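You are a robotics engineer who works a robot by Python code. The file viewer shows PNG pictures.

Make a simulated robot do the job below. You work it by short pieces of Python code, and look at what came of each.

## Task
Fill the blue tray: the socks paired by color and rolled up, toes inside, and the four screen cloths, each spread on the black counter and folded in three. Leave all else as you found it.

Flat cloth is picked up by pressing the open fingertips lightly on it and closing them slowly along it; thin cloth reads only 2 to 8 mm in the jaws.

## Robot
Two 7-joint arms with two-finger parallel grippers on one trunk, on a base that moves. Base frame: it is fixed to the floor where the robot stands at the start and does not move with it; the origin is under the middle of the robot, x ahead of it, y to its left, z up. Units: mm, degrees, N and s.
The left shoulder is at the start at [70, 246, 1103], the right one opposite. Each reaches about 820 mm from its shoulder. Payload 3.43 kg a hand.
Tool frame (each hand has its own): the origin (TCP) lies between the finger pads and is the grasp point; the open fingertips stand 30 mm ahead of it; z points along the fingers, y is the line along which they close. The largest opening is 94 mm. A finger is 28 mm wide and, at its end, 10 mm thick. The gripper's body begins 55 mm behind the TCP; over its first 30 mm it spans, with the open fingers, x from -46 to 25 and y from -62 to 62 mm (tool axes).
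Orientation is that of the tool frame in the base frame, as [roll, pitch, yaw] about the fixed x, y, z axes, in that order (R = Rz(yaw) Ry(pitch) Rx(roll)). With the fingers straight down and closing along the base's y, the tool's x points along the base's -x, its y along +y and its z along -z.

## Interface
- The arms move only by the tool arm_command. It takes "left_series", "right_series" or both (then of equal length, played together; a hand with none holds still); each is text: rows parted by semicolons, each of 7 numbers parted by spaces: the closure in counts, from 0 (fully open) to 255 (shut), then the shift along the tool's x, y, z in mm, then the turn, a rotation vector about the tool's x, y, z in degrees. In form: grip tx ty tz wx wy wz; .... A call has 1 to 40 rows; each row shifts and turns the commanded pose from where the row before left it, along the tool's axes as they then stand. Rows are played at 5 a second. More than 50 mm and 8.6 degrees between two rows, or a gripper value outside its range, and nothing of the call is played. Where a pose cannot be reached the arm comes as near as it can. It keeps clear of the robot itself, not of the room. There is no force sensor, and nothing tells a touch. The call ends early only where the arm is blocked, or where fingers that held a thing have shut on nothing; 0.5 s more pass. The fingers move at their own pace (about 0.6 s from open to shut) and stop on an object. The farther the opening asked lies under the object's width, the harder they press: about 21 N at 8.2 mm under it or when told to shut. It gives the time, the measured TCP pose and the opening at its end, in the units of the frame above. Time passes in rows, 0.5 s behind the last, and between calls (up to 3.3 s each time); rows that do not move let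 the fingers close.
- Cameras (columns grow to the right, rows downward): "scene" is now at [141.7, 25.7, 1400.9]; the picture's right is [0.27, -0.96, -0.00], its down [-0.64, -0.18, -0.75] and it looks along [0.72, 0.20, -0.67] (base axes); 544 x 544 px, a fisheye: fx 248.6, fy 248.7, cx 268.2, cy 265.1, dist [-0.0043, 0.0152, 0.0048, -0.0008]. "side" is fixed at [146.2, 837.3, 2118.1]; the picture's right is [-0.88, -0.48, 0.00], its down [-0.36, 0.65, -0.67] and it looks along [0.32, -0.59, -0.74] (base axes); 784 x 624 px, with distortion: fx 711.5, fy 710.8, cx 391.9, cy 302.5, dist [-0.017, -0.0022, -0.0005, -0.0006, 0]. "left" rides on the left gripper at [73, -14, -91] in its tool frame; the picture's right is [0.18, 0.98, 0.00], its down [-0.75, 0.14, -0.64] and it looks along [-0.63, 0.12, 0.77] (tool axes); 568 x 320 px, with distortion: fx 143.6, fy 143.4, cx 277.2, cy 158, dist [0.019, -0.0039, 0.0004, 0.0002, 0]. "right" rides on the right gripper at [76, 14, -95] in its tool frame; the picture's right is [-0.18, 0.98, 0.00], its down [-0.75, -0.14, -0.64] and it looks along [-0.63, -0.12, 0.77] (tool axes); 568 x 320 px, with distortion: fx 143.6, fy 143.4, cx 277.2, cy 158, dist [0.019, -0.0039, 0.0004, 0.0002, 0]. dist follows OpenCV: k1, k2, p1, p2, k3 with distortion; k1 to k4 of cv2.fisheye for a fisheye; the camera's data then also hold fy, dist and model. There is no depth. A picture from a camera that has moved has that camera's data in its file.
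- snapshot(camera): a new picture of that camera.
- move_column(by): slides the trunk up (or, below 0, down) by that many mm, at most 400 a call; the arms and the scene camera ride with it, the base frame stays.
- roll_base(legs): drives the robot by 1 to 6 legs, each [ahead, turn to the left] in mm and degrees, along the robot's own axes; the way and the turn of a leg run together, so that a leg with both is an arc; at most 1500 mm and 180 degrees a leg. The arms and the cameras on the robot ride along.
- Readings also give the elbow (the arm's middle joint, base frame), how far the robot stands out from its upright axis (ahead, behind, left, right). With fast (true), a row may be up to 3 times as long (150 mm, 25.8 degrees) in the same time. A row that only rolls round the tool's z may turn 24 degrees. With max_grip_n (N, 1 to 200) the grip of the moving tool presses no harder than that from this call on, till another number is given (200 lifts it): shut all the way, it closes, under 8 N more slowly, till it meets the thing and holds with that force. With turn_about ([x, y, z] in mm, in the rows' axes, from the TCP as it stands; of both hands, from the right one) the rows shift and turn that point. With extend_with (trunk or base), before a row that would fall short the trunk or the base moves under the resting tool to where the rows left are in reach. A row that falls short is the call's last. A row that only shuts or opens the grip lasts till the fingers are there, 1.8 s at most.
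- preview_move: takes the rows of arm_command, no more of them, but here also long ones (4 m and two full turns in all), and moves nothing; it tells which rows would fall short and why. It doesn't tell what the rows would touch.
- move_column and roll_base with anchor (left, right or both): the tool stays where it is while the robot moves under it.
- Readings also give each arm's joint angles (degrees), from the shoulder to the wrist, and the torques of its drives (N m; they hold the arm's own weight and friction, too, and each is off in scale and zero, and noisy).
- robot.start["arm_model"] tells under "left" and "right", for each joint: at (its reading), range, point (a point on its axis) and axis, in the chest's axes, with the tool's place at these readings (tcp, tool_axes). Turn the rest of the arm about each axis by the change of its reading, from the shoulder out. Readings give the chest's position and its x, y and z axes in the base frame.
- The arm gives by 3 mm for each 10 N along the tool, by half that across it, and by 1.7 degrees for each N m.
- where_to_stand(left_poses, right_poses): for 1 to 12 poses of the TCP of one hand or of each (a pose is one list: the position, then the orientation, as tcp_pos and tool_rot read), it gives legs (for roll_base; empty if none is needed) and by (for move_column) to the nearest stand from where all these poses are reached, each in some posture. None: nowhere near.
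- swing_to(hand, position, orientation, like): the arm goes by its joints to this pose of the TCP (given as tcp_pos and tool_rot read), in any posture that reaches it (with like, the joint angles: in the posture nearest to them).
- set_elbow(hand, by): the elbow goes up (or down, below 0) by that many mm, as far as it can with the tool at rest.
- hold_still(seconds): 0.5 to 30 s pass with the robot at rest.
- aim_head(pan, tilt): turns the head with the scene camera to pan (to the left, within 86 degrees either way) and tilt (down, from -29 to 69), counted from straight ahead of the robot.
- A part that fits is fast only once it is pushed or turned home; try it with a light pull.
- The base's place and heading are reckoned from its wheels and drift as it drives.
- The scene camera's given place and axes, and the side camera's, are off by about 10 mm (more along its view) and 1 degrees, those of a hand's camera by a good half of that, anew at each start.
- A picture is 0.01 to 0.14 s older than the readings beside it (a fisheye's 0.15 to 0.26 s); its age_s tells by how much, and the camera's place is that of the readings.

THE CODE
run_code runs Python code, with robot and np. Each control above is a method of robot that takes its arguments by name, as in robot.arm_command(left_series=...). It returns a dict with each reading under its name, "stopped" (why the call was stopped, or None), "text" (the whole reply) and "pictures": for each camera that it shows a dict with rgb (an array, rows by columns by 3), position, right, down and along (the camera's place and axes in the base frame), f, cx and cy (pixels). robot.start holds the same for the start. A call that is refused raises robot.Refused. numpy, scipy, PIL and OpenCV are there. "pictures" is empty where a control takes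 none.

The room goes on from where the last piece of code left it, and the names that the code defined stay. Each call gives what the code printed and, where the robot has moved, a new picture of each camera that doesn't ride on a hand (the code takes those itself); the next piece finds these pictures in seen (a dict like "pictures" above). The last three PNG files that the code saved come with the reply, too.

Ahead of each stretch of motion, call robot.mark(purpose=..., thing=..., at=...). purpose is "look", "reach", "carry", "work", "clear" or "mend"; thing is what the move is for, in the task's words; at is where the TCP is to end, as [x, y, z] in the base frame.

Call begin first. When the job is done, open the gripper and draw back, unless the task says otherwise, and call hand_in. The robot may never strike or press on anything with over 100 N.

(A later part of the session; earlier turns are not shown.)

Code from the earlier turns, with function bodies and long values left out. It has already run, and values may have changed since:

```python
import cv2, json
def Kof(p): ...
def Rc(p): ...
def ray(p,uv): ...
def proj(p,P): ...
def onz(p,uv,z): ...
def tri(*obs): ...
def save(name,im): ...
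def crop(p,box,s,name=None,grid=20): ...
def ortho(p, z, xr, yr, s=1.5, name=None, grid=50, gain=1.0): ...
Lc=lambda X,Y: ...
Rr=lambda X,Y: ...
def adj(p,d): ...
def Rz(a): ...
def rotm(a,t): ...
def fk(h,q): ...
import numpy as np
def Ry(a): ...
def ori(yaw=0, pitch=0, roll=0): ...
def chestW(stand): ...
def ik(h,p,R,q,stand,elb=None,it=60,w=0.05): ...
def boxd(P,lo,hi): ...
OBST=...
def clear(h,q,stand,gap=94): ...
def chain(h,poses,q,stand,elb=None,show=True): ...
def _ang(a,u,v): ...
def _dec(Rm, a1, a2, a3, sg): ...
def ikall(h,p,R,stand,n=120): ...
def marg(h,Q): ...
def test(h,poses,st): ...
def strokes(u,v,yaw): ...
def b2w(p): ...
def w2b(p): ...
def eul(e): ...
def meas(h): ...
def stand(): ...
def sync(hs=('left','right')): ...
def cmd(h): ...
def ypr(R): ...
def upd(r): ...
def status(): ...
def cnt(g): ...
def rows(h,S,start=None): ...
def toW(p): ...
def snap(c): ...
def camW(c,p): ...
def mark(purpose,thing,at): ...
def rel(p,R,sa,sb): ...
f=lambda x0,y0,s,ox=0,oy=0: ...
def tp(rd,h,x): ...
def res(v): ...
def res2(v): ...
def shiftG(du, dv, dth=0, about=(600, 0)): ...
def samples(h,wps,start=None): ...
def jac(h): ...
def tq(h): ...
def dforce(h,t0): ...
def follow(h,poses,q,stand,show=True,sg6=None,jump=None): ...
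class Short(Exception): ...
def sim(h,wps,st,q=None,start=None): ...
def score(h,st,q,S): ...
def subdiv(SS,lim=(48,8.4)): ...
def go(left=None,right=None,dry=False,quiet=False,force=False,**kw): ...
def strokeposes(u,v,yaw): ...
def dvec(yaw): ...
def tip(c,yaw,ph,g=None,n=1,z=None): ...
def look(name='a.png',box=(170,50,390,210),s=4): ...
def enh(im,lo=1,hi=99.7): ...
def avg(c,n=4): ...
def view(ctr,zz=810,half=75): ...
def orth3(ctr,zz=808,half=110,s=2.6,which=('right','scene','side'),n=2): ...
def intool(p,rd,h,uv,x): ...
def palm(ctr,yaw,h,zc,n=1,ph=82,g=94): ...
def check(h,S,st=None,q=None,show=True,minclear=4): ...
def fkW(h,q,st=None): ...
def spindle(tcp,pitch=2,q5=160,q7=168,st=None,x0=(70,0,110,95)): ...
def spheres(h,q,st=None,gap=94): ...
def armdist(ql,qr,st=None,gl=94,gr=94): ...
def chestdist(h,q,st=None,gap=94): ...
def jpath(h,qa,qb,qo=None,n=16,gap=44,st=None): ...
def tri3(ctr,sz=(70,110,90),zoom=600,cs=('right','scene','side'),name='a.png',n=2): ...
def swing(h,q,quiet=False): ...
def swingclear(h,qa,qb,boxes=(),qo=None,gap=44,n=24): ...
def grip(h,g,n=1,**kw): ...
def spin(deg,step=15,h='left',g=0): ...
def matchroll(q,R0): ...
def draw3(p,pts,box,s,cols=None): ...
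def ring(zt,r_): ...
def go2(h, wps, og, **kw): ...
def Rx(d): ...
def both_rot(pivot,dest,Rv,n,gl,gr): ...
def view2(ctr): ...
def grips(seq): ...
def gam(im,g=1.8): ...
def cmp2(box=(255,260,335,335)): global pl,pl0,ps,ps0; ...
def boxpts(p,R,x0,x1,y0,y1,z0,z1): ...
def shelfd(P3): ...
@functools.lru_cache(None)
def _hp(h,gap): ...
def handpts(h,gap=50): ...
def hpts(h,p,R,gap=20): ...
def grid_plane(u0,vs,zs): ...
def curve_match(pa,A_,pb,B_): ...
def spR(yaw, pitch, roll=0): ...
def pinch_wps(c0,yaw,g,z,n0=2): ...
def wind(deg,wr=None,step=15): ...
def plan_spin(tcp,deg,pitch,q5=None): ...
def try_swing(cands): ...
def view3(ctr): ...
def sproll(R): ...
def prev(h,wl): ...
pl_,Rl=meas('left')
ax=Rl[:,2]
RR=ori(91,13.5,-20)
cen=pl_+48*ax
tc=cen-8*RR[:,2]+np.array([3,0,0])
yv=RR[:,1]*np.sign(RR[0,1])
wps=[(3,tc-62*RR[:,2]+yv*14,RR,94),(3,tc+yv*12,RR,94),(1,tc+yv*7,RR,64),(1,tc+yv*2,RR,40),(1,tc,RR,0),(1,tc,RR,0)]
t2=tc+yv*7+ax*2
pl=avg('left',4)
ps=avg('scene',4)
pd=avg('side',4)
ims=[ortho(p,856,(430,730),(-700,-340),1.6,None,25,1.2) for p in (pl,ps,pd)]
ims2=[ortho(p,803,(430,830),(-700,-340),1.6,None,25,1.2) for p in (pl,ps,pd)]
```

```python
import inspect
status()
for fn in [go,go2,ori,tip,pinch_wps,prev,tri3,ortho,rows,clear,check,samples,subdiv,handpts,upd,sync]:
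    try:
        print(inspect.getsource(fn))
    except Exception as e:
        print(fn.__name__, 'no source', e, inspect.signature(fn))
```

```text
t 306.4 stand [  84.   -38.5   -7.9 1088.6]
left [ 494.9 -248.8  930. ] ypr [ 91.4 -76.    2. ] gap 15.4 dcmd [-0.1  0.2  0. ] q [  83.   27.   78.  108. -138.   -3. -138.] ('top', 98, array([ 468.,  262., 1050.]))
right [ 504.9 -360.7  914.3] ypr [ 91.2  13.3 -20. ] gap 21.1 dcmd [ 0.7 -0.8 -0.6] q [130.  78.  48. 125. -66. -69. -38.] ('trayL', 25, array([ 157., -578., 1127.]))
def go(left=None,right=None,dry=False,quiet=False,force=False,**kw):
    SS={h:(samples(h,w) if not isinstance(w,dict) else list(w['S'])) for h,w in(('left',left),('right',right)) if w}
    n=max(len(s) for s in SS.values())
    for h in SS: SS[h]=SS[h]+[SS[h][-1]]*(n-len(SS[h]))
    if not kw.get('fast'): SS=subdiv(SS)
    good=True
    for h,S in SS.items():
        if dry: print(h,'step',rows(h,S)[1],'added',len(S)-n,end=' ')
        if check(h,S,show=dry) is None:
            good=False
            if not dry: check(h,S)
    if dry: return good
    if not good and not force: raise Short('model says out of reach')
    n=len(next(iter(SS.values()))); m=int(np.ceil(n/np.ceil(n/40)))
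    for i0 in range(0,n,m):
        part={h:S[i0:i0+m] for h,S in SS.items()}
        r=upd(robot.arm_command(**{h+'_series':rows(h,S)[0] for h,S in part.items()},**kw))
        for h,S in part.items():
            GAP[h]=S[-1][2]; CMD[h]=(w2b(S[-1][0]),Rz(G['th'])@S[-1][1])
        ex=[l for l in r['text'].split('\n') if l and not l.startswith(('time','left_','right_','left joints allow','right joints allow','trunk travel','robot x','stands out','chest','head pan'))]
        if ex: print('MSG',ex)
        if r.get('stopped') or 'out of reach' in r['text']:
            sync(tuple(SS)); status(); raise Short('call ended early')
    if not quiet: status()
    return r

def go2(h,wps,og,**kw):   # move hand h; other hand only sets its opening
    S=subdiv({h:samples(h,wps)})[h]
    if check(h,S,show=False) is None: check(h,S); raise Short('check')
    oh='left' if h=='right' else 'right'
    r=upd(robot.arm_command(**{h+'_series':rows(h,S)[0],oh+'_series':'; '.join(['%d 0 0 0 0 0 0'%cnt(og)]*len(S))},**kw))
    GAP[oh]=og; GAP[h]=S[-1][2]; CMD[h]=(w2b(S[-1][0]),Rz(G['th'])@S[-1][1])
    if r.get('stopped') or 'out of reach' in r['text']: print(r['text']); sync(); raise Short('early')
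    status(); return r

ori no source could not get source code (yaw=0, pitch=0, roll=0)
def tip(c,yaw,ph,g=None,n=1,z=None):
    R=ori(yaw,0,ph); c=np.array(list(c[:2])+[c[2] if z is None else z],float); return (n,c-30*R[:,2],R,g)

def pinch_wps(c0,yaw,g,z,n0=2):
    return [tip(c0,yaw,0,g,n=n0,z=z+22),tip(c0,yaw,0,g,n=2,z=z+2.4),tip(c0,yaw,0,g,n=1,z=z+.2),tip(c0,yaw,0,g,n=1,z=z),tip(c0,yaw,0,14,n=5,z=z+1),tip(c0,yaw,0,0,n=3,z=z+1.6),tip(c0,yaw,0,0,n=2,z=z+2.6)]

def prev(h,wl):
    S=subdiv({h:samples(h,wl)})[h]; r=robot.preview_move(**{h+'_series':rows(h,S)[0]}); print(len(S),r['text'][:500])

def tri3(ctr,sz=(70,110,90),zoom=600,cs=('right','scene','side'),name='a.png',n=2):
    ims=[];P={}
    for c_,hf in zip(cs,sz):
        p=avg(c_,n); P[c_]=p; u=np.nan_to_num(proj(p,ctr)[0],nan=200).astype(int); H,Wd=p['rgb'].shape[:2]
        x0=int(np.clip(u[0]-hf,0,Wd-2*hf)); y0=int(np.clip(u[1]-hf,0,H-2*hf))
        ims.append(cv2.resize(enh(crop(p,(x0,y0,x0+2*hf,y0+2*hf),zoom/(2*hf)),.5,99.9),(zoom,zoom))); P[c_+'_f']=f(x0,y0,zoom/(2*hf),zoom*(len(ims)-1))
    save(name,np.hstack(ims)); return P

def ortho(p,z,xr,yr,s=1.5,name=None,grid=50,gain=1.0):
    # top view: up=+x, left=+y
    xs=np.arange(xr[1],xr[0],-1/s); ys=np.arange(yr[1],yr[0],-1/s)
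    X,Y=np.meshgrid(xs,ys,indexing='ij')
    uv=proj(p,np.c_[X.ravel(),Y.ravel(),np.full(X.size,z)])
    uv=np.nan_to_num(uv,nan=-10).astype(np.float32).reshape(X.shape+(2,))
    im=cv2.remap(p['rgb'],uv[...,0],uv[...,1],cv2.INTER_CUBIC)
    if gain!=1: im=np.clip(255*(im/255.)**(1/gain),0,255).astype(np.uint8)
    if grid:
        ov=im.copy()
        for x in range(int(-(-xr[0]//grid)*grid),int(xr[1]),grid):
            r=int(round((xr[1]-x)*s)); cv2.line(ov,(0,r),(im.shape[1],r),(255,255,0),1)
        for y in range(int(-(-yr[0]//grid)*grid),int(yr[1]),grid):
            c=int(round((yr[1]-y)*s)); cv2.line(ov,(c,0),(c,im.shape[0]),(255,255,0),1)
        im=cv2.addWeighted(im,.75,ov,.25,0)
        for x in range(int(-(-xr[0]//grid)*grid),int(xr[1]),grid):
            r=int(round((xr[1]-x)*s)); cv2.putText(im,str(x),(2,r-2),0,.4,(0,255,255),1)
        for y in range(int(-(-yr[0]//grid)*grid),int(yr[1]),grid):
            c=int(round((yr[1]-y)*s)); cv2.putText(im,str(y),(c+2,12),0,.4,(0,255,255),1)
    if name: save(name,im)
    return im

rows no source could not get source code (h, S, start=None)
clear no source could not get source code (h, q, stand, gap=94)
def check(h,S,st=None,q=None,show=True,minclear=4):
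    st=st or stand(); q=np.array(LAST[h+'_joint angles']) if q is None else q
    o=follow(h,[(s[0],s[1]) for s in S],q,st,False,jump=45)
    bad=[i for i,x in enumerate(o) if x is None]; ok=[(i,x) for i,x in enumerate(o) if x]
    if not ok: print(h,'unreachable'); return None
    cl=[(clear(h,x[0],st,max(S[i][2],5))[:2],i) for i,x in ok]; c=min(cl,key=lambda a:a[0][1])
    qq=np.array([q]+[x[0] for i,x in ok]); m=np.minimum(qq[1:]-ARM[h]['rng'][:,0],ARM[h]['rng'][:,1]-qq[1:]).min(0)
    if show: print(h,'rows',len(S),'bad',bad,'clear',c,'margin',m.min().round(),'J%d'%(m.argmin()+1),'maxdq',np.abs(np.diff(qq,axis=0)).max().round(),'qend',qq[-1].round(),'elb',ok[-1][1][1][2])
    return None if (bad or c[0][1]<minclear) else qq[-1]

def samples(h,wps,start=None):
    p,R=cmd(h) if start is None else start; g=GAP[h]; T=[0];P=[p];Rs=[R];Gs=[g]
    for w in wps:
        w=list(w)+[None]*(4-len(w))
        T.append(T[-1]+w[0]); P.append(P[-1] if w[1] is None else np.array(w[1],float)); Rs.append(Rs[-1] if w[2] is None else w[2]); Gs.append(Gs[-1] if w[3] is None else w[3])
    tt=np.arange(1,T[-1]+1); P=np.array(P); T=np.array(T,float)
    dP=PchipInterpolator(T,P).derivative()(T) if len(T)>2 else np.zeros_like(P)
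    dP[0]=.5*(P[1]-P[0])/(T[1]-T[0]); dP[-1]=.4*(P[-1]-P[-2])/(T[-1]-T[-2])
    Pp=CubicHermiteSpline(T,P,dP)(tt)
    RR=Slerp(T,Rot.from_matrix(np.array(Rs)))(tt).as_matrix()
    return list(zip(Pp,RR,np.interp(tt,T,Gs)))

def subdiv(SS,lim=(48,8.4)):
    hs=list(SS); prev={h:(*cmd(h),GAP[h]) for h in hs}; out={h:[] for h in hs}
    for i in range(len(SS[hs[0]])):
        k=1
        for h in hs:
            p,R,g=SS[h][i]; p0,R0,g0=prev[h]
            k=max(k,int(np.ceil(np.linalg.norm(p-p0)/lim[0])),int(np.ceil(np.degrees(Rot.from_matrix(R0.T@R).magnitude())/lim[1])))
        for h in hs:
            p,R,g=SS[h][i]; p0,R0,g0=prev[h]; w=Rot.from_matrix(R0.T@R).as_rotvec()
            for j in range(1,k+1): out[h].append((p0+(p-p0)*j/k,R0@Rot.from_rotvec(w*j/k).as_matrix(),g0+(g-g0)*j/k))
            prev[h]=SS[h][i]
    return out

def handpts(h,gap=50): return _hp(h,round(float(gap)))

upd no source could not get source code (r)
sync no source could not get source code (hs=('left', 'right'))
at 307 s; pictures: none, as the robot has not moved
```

```python
P=tri3(np.array([540,-400,880.]),sz=(150,150,130),zoom=620)
print(OBST)
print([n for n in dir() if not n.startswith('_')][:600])
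```

```text
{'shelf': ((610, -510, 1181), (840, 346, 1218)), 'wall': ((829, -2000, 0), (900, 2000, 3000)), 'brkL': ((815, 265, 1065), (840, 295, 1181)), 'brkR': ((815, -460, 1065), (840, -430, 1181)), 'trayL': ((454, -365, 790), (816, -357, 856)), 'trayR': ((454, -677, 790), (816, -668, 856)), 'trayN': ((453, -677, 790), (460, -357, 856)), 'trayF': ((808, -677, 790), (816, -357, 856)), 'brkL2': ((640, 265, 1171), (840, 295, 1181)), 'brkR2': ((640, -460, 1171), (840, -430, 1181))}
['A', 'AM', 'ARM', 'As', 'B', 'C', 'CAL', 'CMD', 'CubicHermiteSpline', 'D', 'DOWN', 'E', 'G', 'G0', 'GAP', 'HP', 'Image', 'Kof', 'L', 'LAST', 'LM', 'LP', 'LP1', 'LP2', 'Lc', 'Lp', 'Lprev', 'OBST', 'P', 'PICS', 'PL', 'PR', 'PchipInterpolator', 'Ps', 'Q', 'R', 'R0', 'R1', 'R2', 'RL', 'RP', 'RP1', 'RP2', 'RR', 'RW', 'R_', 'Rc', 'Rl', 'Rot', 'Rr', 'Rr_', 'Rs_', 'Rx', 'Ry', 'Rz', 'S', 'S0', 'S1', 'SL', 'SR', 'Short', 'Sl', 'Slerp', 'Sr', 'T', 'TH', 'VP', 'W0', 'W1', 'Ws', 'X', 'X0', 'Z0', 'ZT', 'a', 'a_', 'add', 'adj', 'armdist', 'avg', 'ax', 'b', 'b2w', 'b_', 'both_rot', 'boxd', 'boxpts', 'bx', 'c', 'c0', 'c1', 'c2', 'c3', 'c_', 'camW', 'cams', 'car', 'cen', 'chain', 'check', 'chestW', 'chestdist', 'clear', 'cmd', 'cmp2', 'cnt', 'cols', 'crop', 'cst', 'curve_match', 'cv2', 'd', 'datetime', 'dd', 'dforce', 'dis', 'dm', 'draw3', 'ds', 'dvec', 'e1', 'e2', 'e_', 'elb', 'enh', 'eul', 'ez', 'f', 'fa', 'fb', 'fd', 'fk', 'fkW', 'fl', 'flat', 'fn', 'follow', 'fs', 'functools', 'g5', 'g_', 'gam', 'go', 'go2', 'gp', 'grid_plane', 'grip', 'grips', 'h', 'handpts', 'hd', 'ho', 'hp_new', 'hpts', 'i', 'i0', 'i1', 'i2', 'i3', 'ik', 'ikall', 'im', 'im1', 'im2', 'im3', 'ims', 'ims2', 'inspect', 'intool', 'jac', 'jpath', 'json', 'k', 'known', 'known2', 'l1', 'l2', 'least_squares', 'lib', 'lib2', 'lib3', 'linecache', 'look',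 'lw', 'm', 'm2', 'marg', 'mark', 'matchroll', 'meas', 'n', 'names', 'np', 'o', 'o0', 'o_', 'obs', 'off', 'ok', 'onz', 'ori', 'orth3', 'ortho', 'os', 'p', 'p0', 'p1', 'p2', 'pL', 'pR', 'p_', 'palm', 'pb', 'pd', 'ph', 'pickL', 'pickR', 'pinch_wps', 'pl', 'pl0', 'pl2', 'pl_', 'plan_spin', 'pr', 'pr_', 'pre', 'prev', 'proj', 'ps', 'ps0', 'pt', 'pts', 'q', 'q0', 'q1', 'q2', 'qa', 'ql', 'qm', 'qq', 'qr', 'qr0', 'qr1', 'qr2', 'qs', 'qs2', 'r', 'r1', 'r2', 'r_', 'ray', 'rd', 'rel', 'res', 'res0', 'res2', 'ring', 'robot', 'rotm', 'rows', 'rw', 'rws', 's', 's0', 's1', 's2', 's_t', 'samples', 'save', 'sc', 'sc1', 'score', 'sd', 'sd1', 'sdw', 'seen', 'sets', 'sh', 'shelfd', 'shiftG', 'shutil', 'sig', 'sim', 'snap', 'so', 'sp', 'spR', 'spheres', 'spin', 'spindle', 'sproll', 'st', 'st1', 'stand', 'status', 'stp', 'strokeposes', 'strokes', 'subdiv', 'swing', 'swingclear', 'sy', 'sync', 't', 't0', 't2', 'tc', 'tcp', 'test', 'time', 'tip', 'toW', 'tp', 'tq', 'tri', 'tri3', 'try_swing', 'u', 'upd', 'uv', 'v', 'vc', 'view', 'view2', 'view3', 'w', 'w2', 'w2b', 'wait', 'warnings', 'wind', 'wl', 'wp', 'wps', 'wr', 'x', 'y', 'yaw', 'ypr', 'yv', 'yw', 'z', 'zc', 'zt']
at 307 s; pictures: a.png
```

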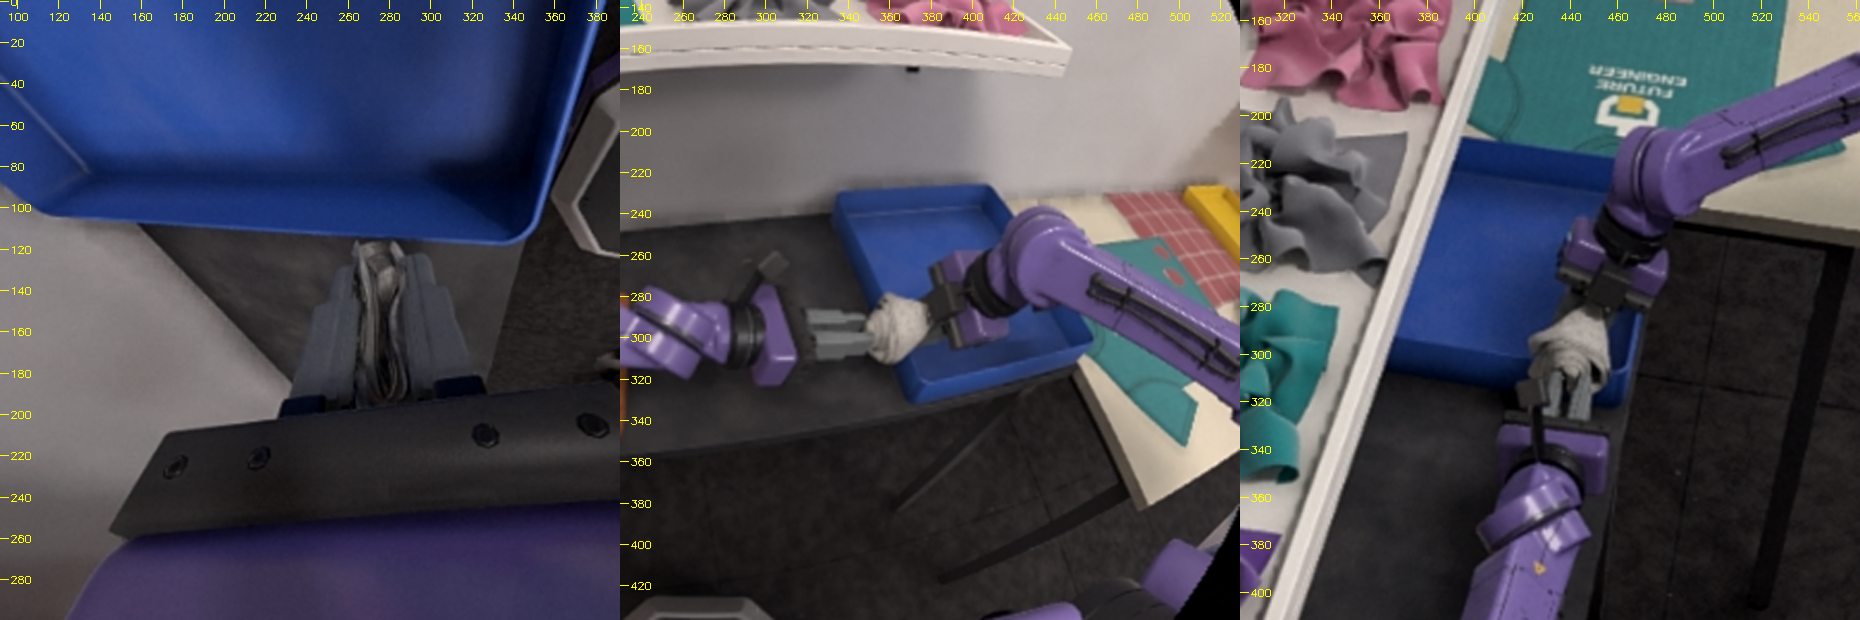

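```python
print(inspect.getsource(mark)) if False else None
p,R=cmd('right'); print(p,R.round(2))
wr=[(2,(503,-392,930),ori(86,12,-18),None),(5,(496,-500,935),ori(45,6,-8),None),(5,(486,-598,905),ori(3,0,2),None),(3,(483,-610,868),ori(0,0,3),None)]
go(right=wr,dry=True); prev('right',wr)
pl_,Rl=cmd('left'); print(pl_,Rl.round(2))
```

```text
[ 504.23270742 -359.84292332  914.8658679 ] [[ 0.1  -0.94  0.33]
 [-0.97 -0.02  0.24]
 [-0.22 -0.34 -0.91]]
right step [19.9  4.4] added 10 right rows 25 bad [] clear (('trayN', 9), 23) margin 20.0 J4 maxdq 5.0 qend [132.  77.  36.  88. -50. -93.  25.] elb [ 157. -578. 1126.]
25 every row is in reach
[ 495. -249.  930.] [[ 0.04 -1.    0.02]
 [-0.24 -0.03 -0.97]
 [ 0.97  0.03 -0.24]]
at 307 s; pictures: scene, side
```

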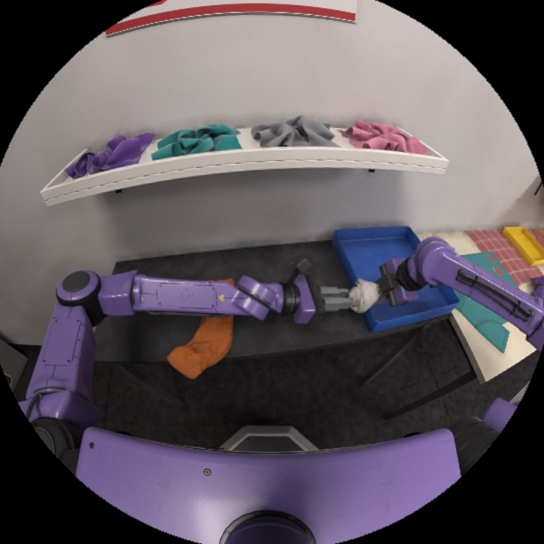

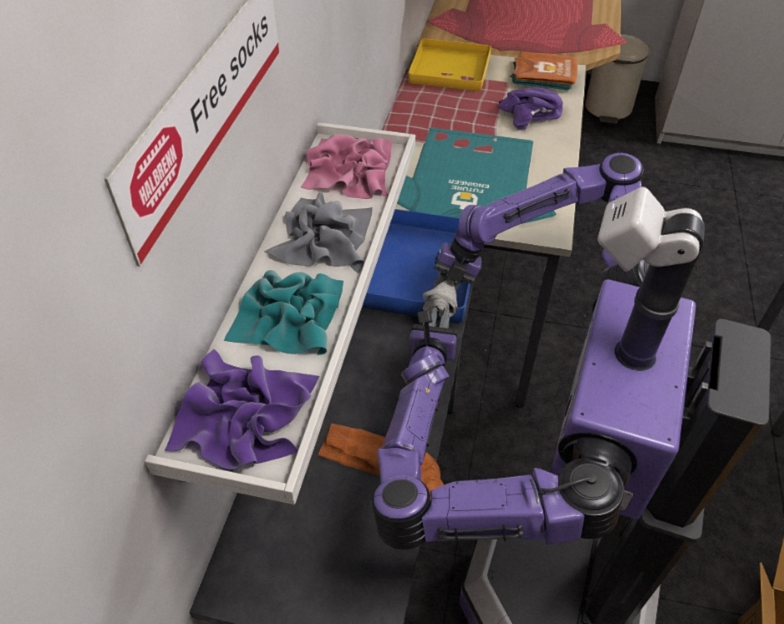

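```python
mark('carry','white sock roll to the blue tray',(482,-632,838))
wr=[(2,(503,-392,930),ori(86,12,-18),None),(6,(497,-500,935),ori(45,6,-8),None),(6,(489,-598,910),ori(3,0,2),None),(3,(486,-610,876),ori(0,0,3),None)]
go(right=wr)
P=tri3(np.array([520,-610,850.]),sz=(150,70,80),zoom=620)
```

```text
t 310.7 stand [  84.   -38.5   -7.9 1089.3]
left [ 494.9 -248.8  929.9] ypr [ 91.4 -76.    2. ] gap 15.4 dcmd [-0.1  0.2 -0.1] q [  83.   27.   78.  108. -138.   -3. -138.] ('top', 97, array([ 468.,  262., 1050.]))
right [ 487.1 -611.2  875.9] ypr [ 0.3 -0.   3. ] gap 19.7 dcmd [ 1.1 -1.2 -0.1] q [129.  77.  40.  87. -50. -95.  25.] ('trayN', 13, array([ 159., -578., 1125.]))
at 312 s; pictures: scene, side, a.png
```

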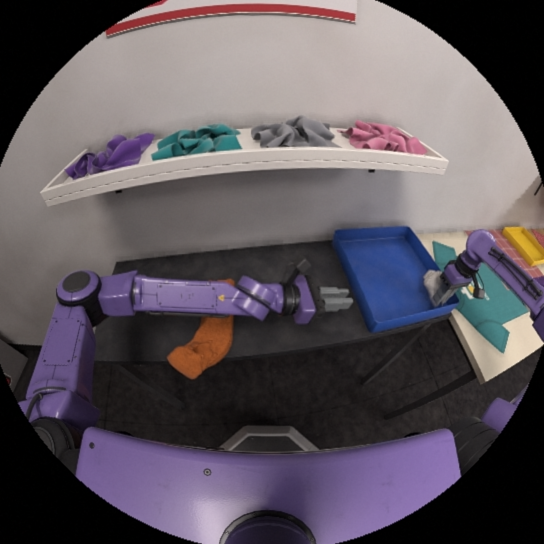

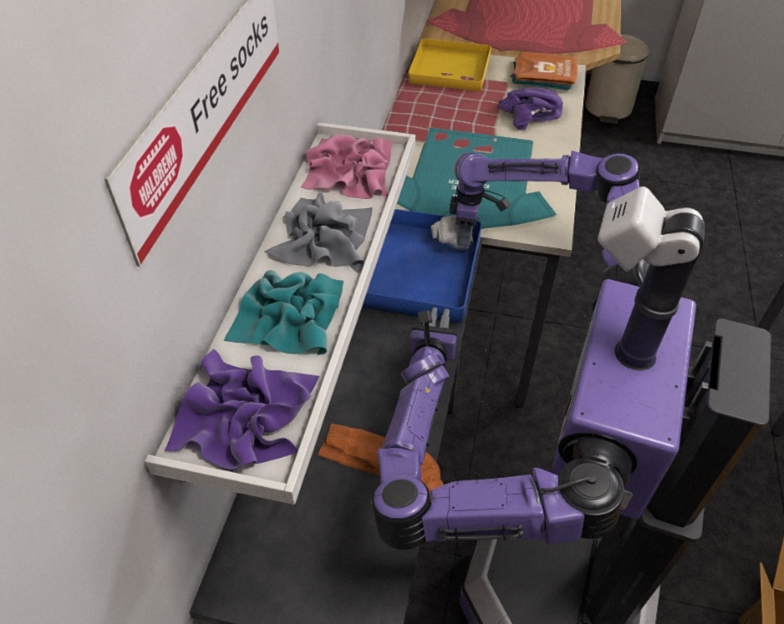

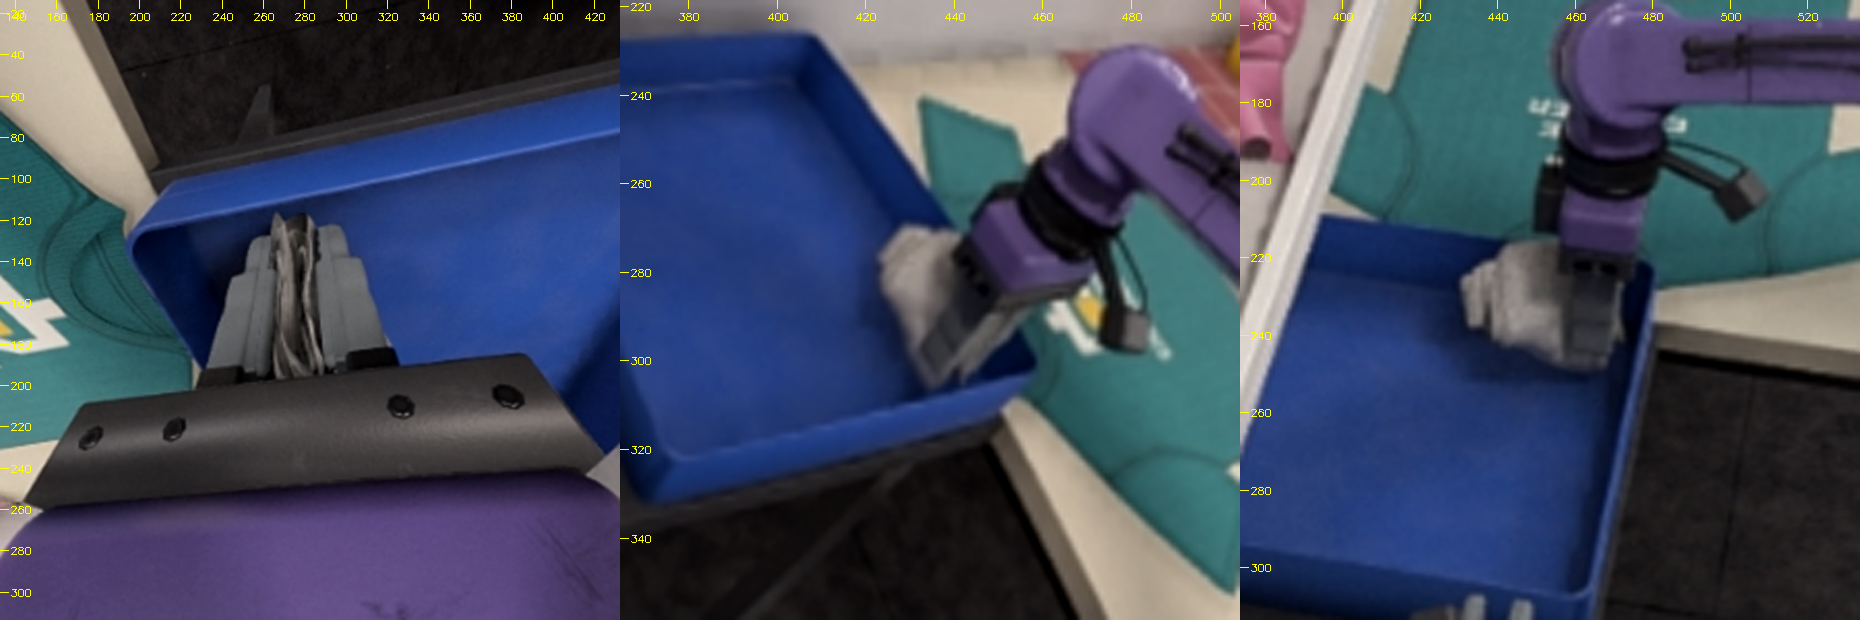

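```python
p=P['right']
i1=ortho(p,856,(400,620),(-720,-480),s=3,grid=20,gain=1.5)
i2=ortho(p,803,(400,620),(-720,-480),s=3,grid=20,gain=1.5)
save('a.png',np.hstack([i1,i2]))
```

```text
at 312 s; pictures: a.png
```

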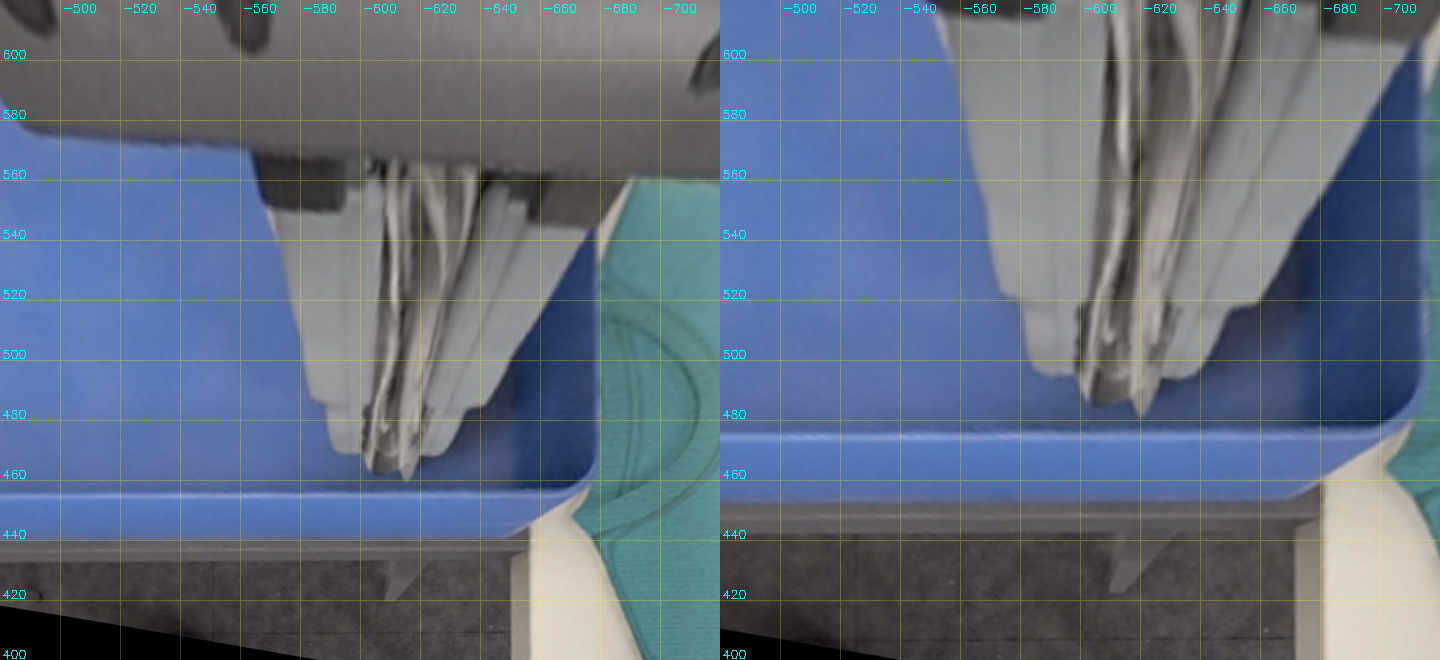

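```python
R_=ori(0,0,3)
wr=[(4,(484,-616,842),R_,None),(3,(483,-630,839),R_,None),(2,(483,-639,838),R_,None)]
go(right=wr)
P=tri3(np.array([520,-630,830.]),sz=(120,50,55),zoom=620)
```

```text
t 314.2 stand [  83.6  -37.7   -7.9 1089.3]
left [ 494.5 -248.1  930.2] ypr [ 91.4 -76.    2. ] gap 15.4 dcmd [-0.5  0.9  0.2] q [  83.   27.   78.  108. -139.   -3. -138.] ('top', 97, array([ 467.,  263., 1050.]))
right [ 485.2 -639.1  841.1] ypr [0.5 0.2 3.1] gap 19.7 dcmd [ 2.2 -0.1  3.1] q [124.  75.  39.  81. -50. -87.  16.] ('trayN', 11, array([ 170., -576., 1121.]))
at 316 s; pictures: scene, side, a.png
```

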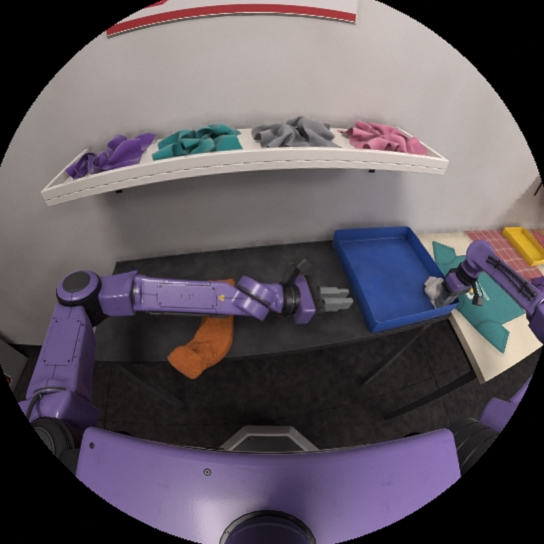

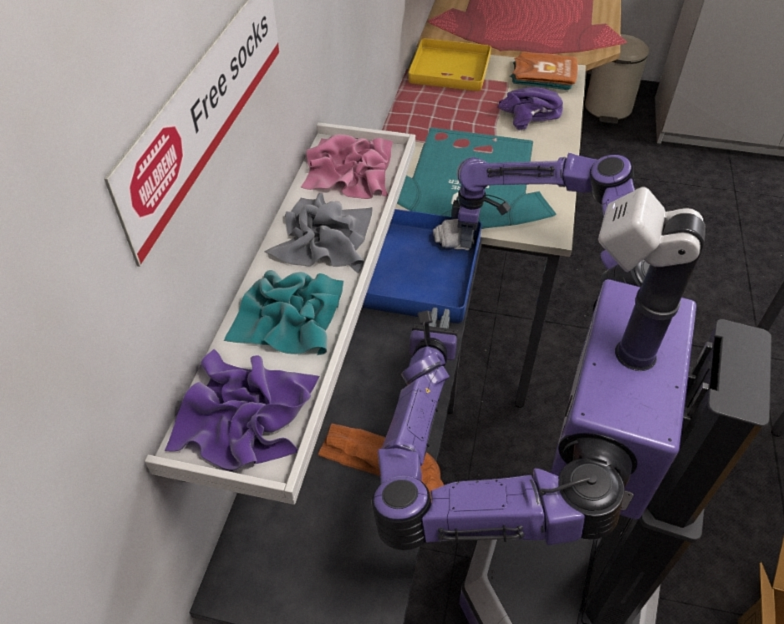

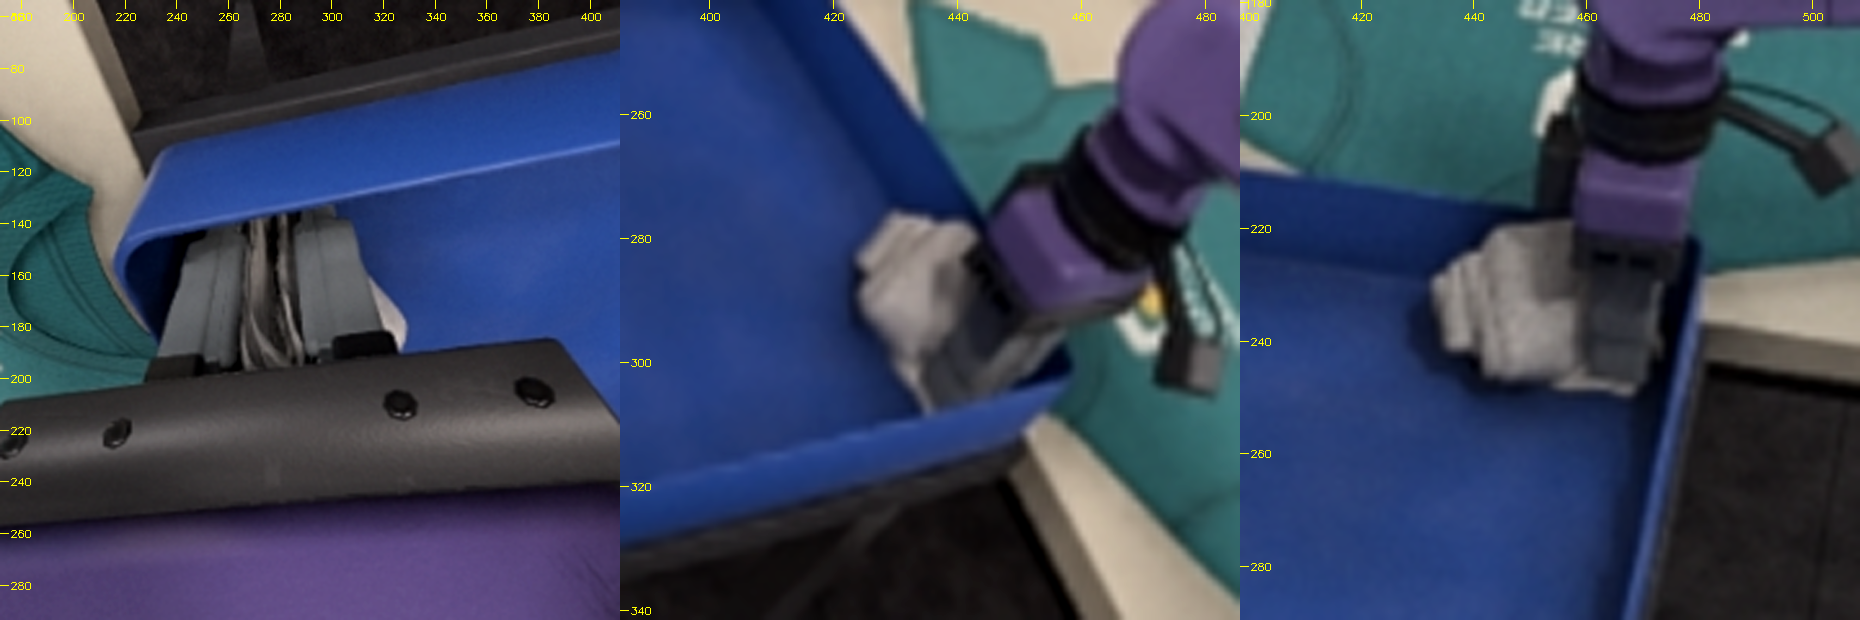

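```python
mark('clear','white sock roll',(478,-620,915))
R_=ori(0,0,0)
wr=[(1,(483,-638,840),ori(0,0,2.5),19),(6,(482,-626,840),R_,56),(1,(481,-626,842),R_,56)]
go(right=wr)
P=tri3(np.array([520,-630,830.]),sz=(120,50,55),zoom=620)
```

```text
right rows 8 bad [] clear (('trayR', 0), 6) margin 38.0 J1 maxdq 2.0 qend [132.  75.  30.  86. -54. -85.  21.] elb [ 164. -576. 1130.]
Traceback (most recent call last):
  File "code159", line 4, in <module>
    go(right=wr)
    ~~^^^^^^^^^^
  File "code38", line 26, in go
    if not good and not force: raise Short('model says out of reach')
                               ^^^^^^^^^^^^^^^^^^^^^^^^^^^^^^^^^^^^^^
Short: model says out of reach
at 316 s; pictures: none, as the robot has not moved
```

```python
status()
OBST['trayR']=((454,-681,790),(816,-675,856))
R_=ori(0,0,0)
wr=[(1,(483,-638,840),ori(0,0,2.5),19),(6,(482,-626,840),R_,55),(1,(481,-626,842),R_,55)]
go(right=wr,dry=True)
mark('clear','white sock roll',(478,-620,915))
go(right=wr)
P=tri3(np.array([520,-630,830.]),sz=(120,50,55),zoom=620)
```

```text
t 314.2 stand [  83.6  -37.7   -7.9 1089.3]
left [ 494.5 -248.1  930.2] ypr [ 91.4 -76.    2. ] gap 15.4 dcmd [-0.5  0.9  0.2] q [  83.   27.   78.  108. -139.   -3. -138.] ('top', 97, array([ 467.,  263., 1050.]))
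right [ 485.2 -639.1  841.1] ypr [0.5 0.2 3.1] gap 19.7 dcmd [ 2.2 -0.1  3.1] q [124.  75.  39.  81. -50. -87.  16.] ('trayN', 11, array([ 170., -576., 1121.]))
right step [2.7 0.5] added 0 right rows 8 bad [] clear (('trayN', 7), 7) margin 38.0 J1 maxdq 2.0 qend [132.  75.  30.  86. -54. -85.  21.] elb [ 164. -576. 1130.]
t 318.6 stand [  84.   -38.4   -7.9 1089.3]
left [ 494.9 -248.9  930. ] ypr [ 91.4 -76.    2. ] gap 15.4 dcmd [-0.1  0.1  0. ] q [  83.   27.   78.  108. -138.   -3. -138.] ('top', 97, array([ 468.,  262., 1050.]))
right [ 483.2 -627.3  842.2] ypr [ 0.4 -0.1 -0.1] gap 54.5 dcmd [ 2.2 -1.3  0.2] q [126.  76.  37.  86. -55. -88.  22.] ('trayR', 6, array([ 163., -578., 1121.]))
at 319 s; pictures: scene, side, a.png
```

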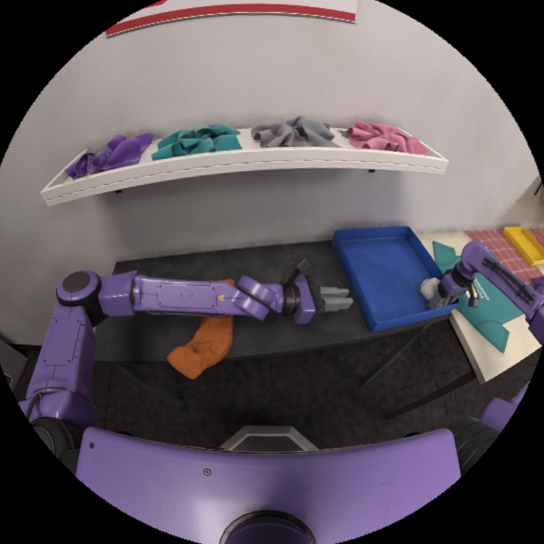

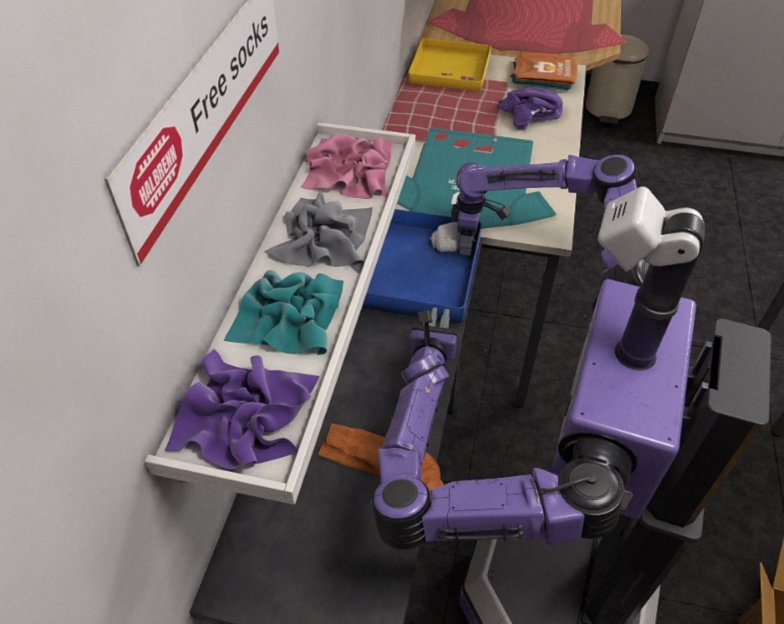

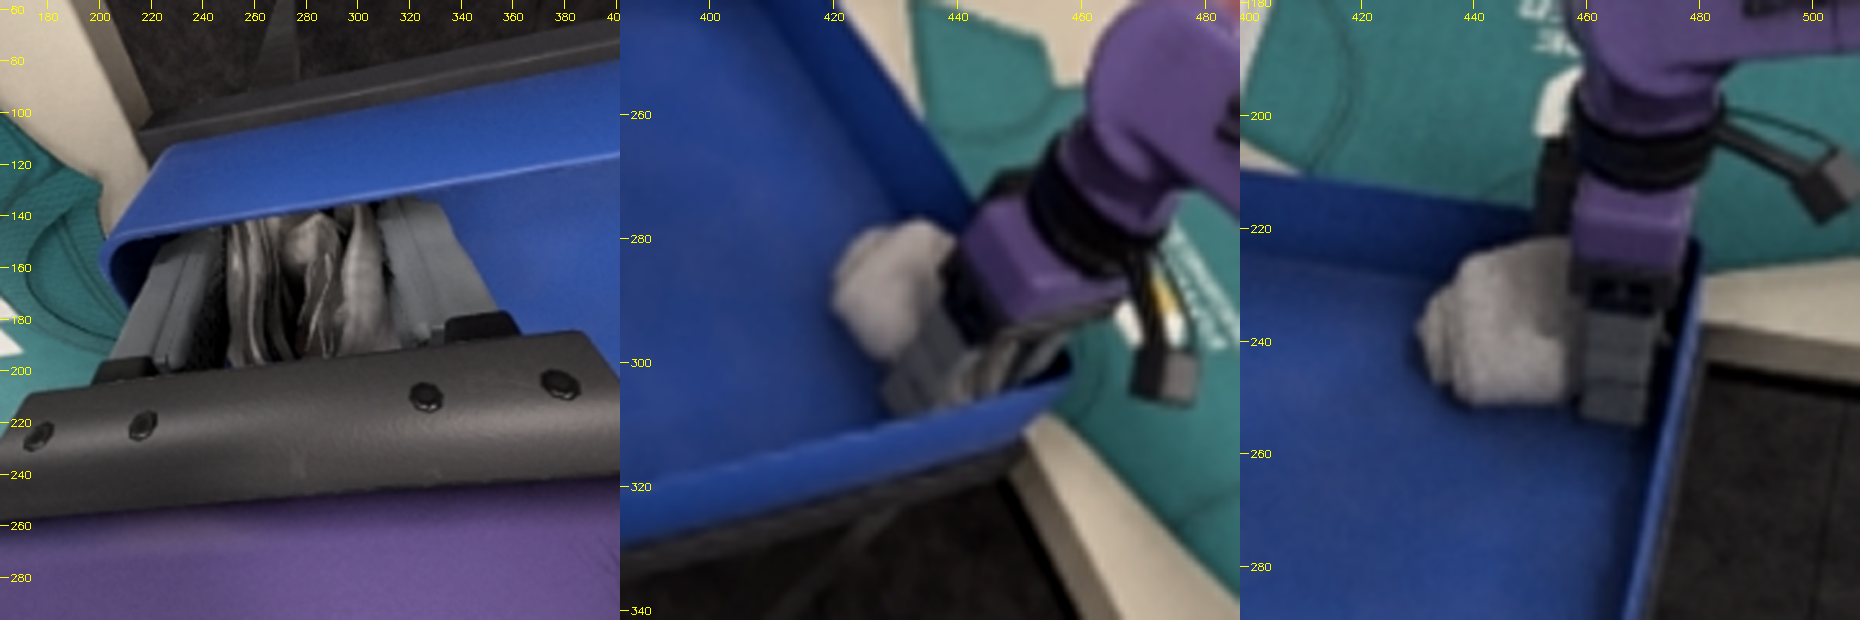

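```python
R_=ori(0,0,0)
wr=[(3,(480,-616,844),R_,76),(4,(477,-616,875),R_,76),(4,(478,-612,925),R_,76)]
go(right=wr,dry=True)
go(right=wr,force=True)
P=tri3(np.array([520,-630,830.]),sz=(120,50,55),zoom=620)
```

```text
right step [15.1  0. ] added 0 right rows 11 bad [] clear (('trayN', 3), 5) margin 26.0 J1 maxdq 4.0 qend [ 144.   78.   32.   91.  -48. -103.   32.] elb [ 145. -578. 1136.]
right rows 11 bad [] clear (('trayN', 3), 5) margin 26.0 J1 maxdq 4.0 qend [ 144.   78.   32.   91.  -48. -103.   32.] elb [ 145. -578. 1136.]
t 321.3 stand [  84.   -38.5   -7.9 1087.2]
left [ 494.9 -248.8  929.9] ypr [ 91.4 -76.    2. ] gap 15.4 dcmd [-0.1  0.2 -0.1] q [  83.   27.   78.  108. -138.   -3. -138.] ('top', 97, array([ 468.,  262., 1050.]))
right [ 479.7 -613.   925. ] ypr [ 0.2 -0.  -0.1] gap 75.6 dcmd [ 1.7 -1.   0. ] q [ 138.   79.   40.   90.  -49. -106.   33.] ('trayN', 39, array([ 146., -579., 1126.]))
at 321 s; pictures: scene, side, a.png
```

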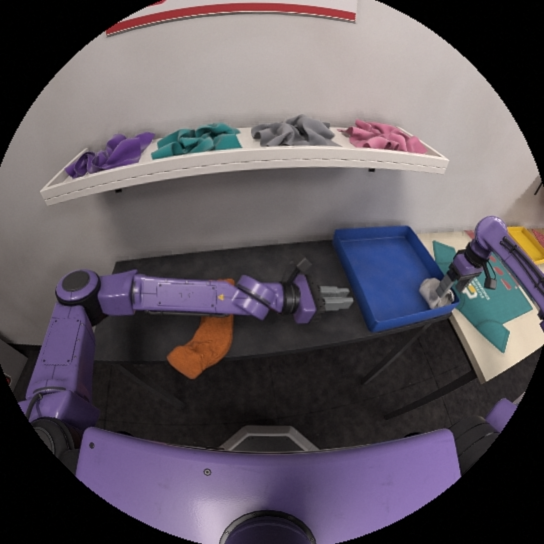

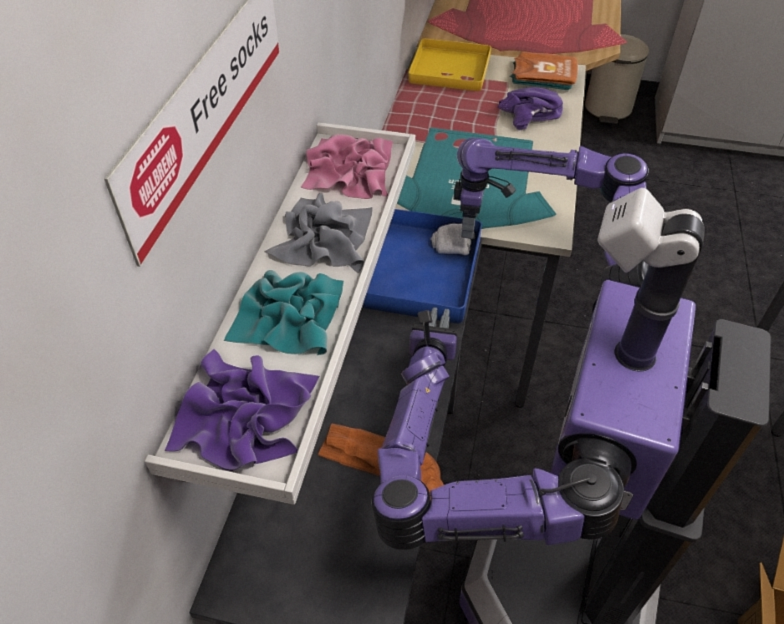

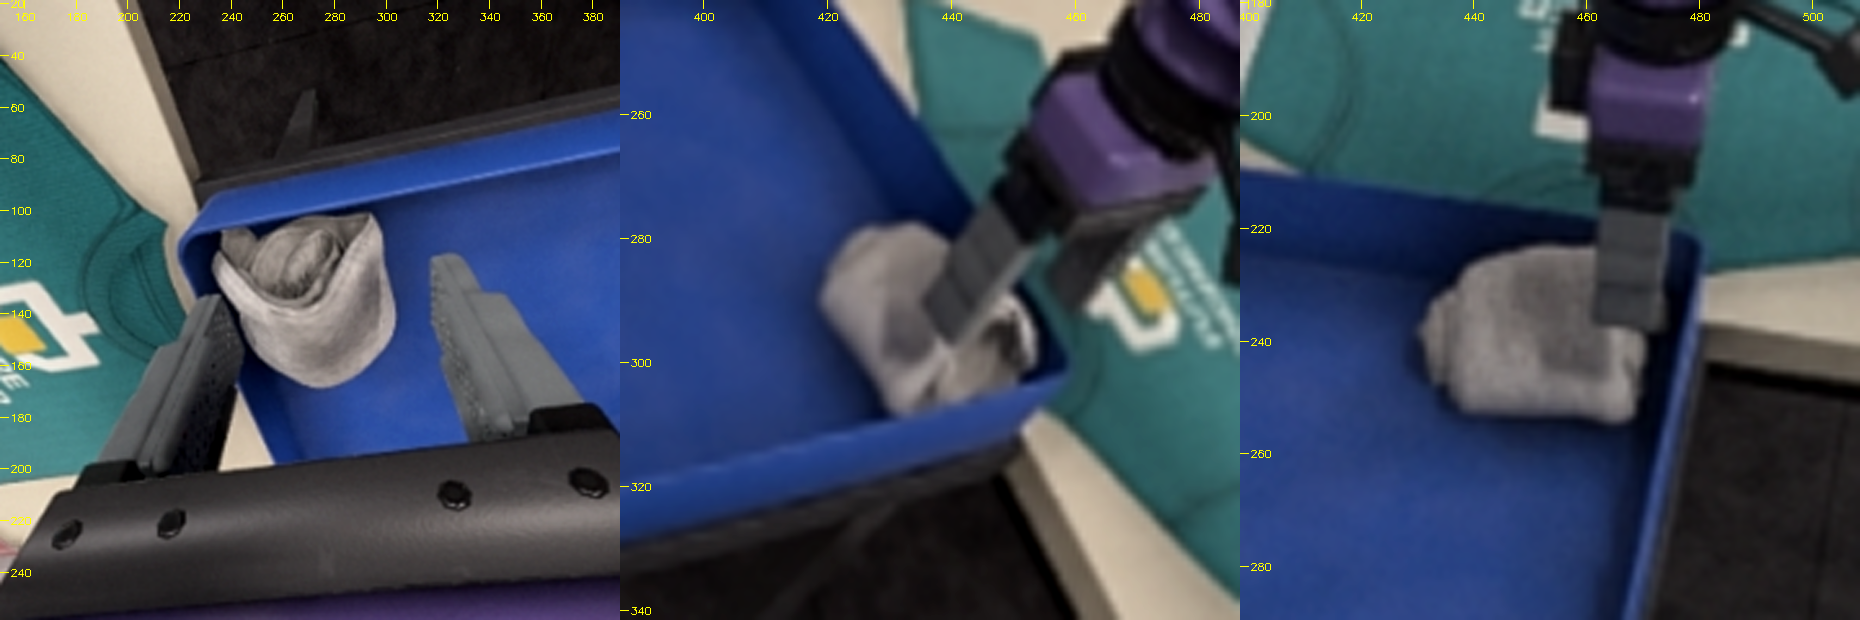

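```python
p=avg('right',4)
i0=enh(crop(p,(215,85,315,185),6),.5,99.9)
i1=ortho(p,830,(420,620),(-700,-500),s=3,grid=20,gain=1.3)
sc=avg('scene',4); sd=avg('side',4)
i2=ortho(sd,835,(420,620),(-700,-500),s=3,grid=20,gain=1.3)
save('a.png',np.hstack([cv2.resize(i0,(600,600)),i1,i2]))
j1=ortho(sc,805,(350,750),(-100,300),s=2,grid=50,gain=1.5); j2=ortho(sd,805,(350,750),(-100,300),s=2,grid=50,gain=1.5)
save('b.png',np.hstack([j1,j2]))
```

```text
at 321 s; pictures: a.png, b.png
```

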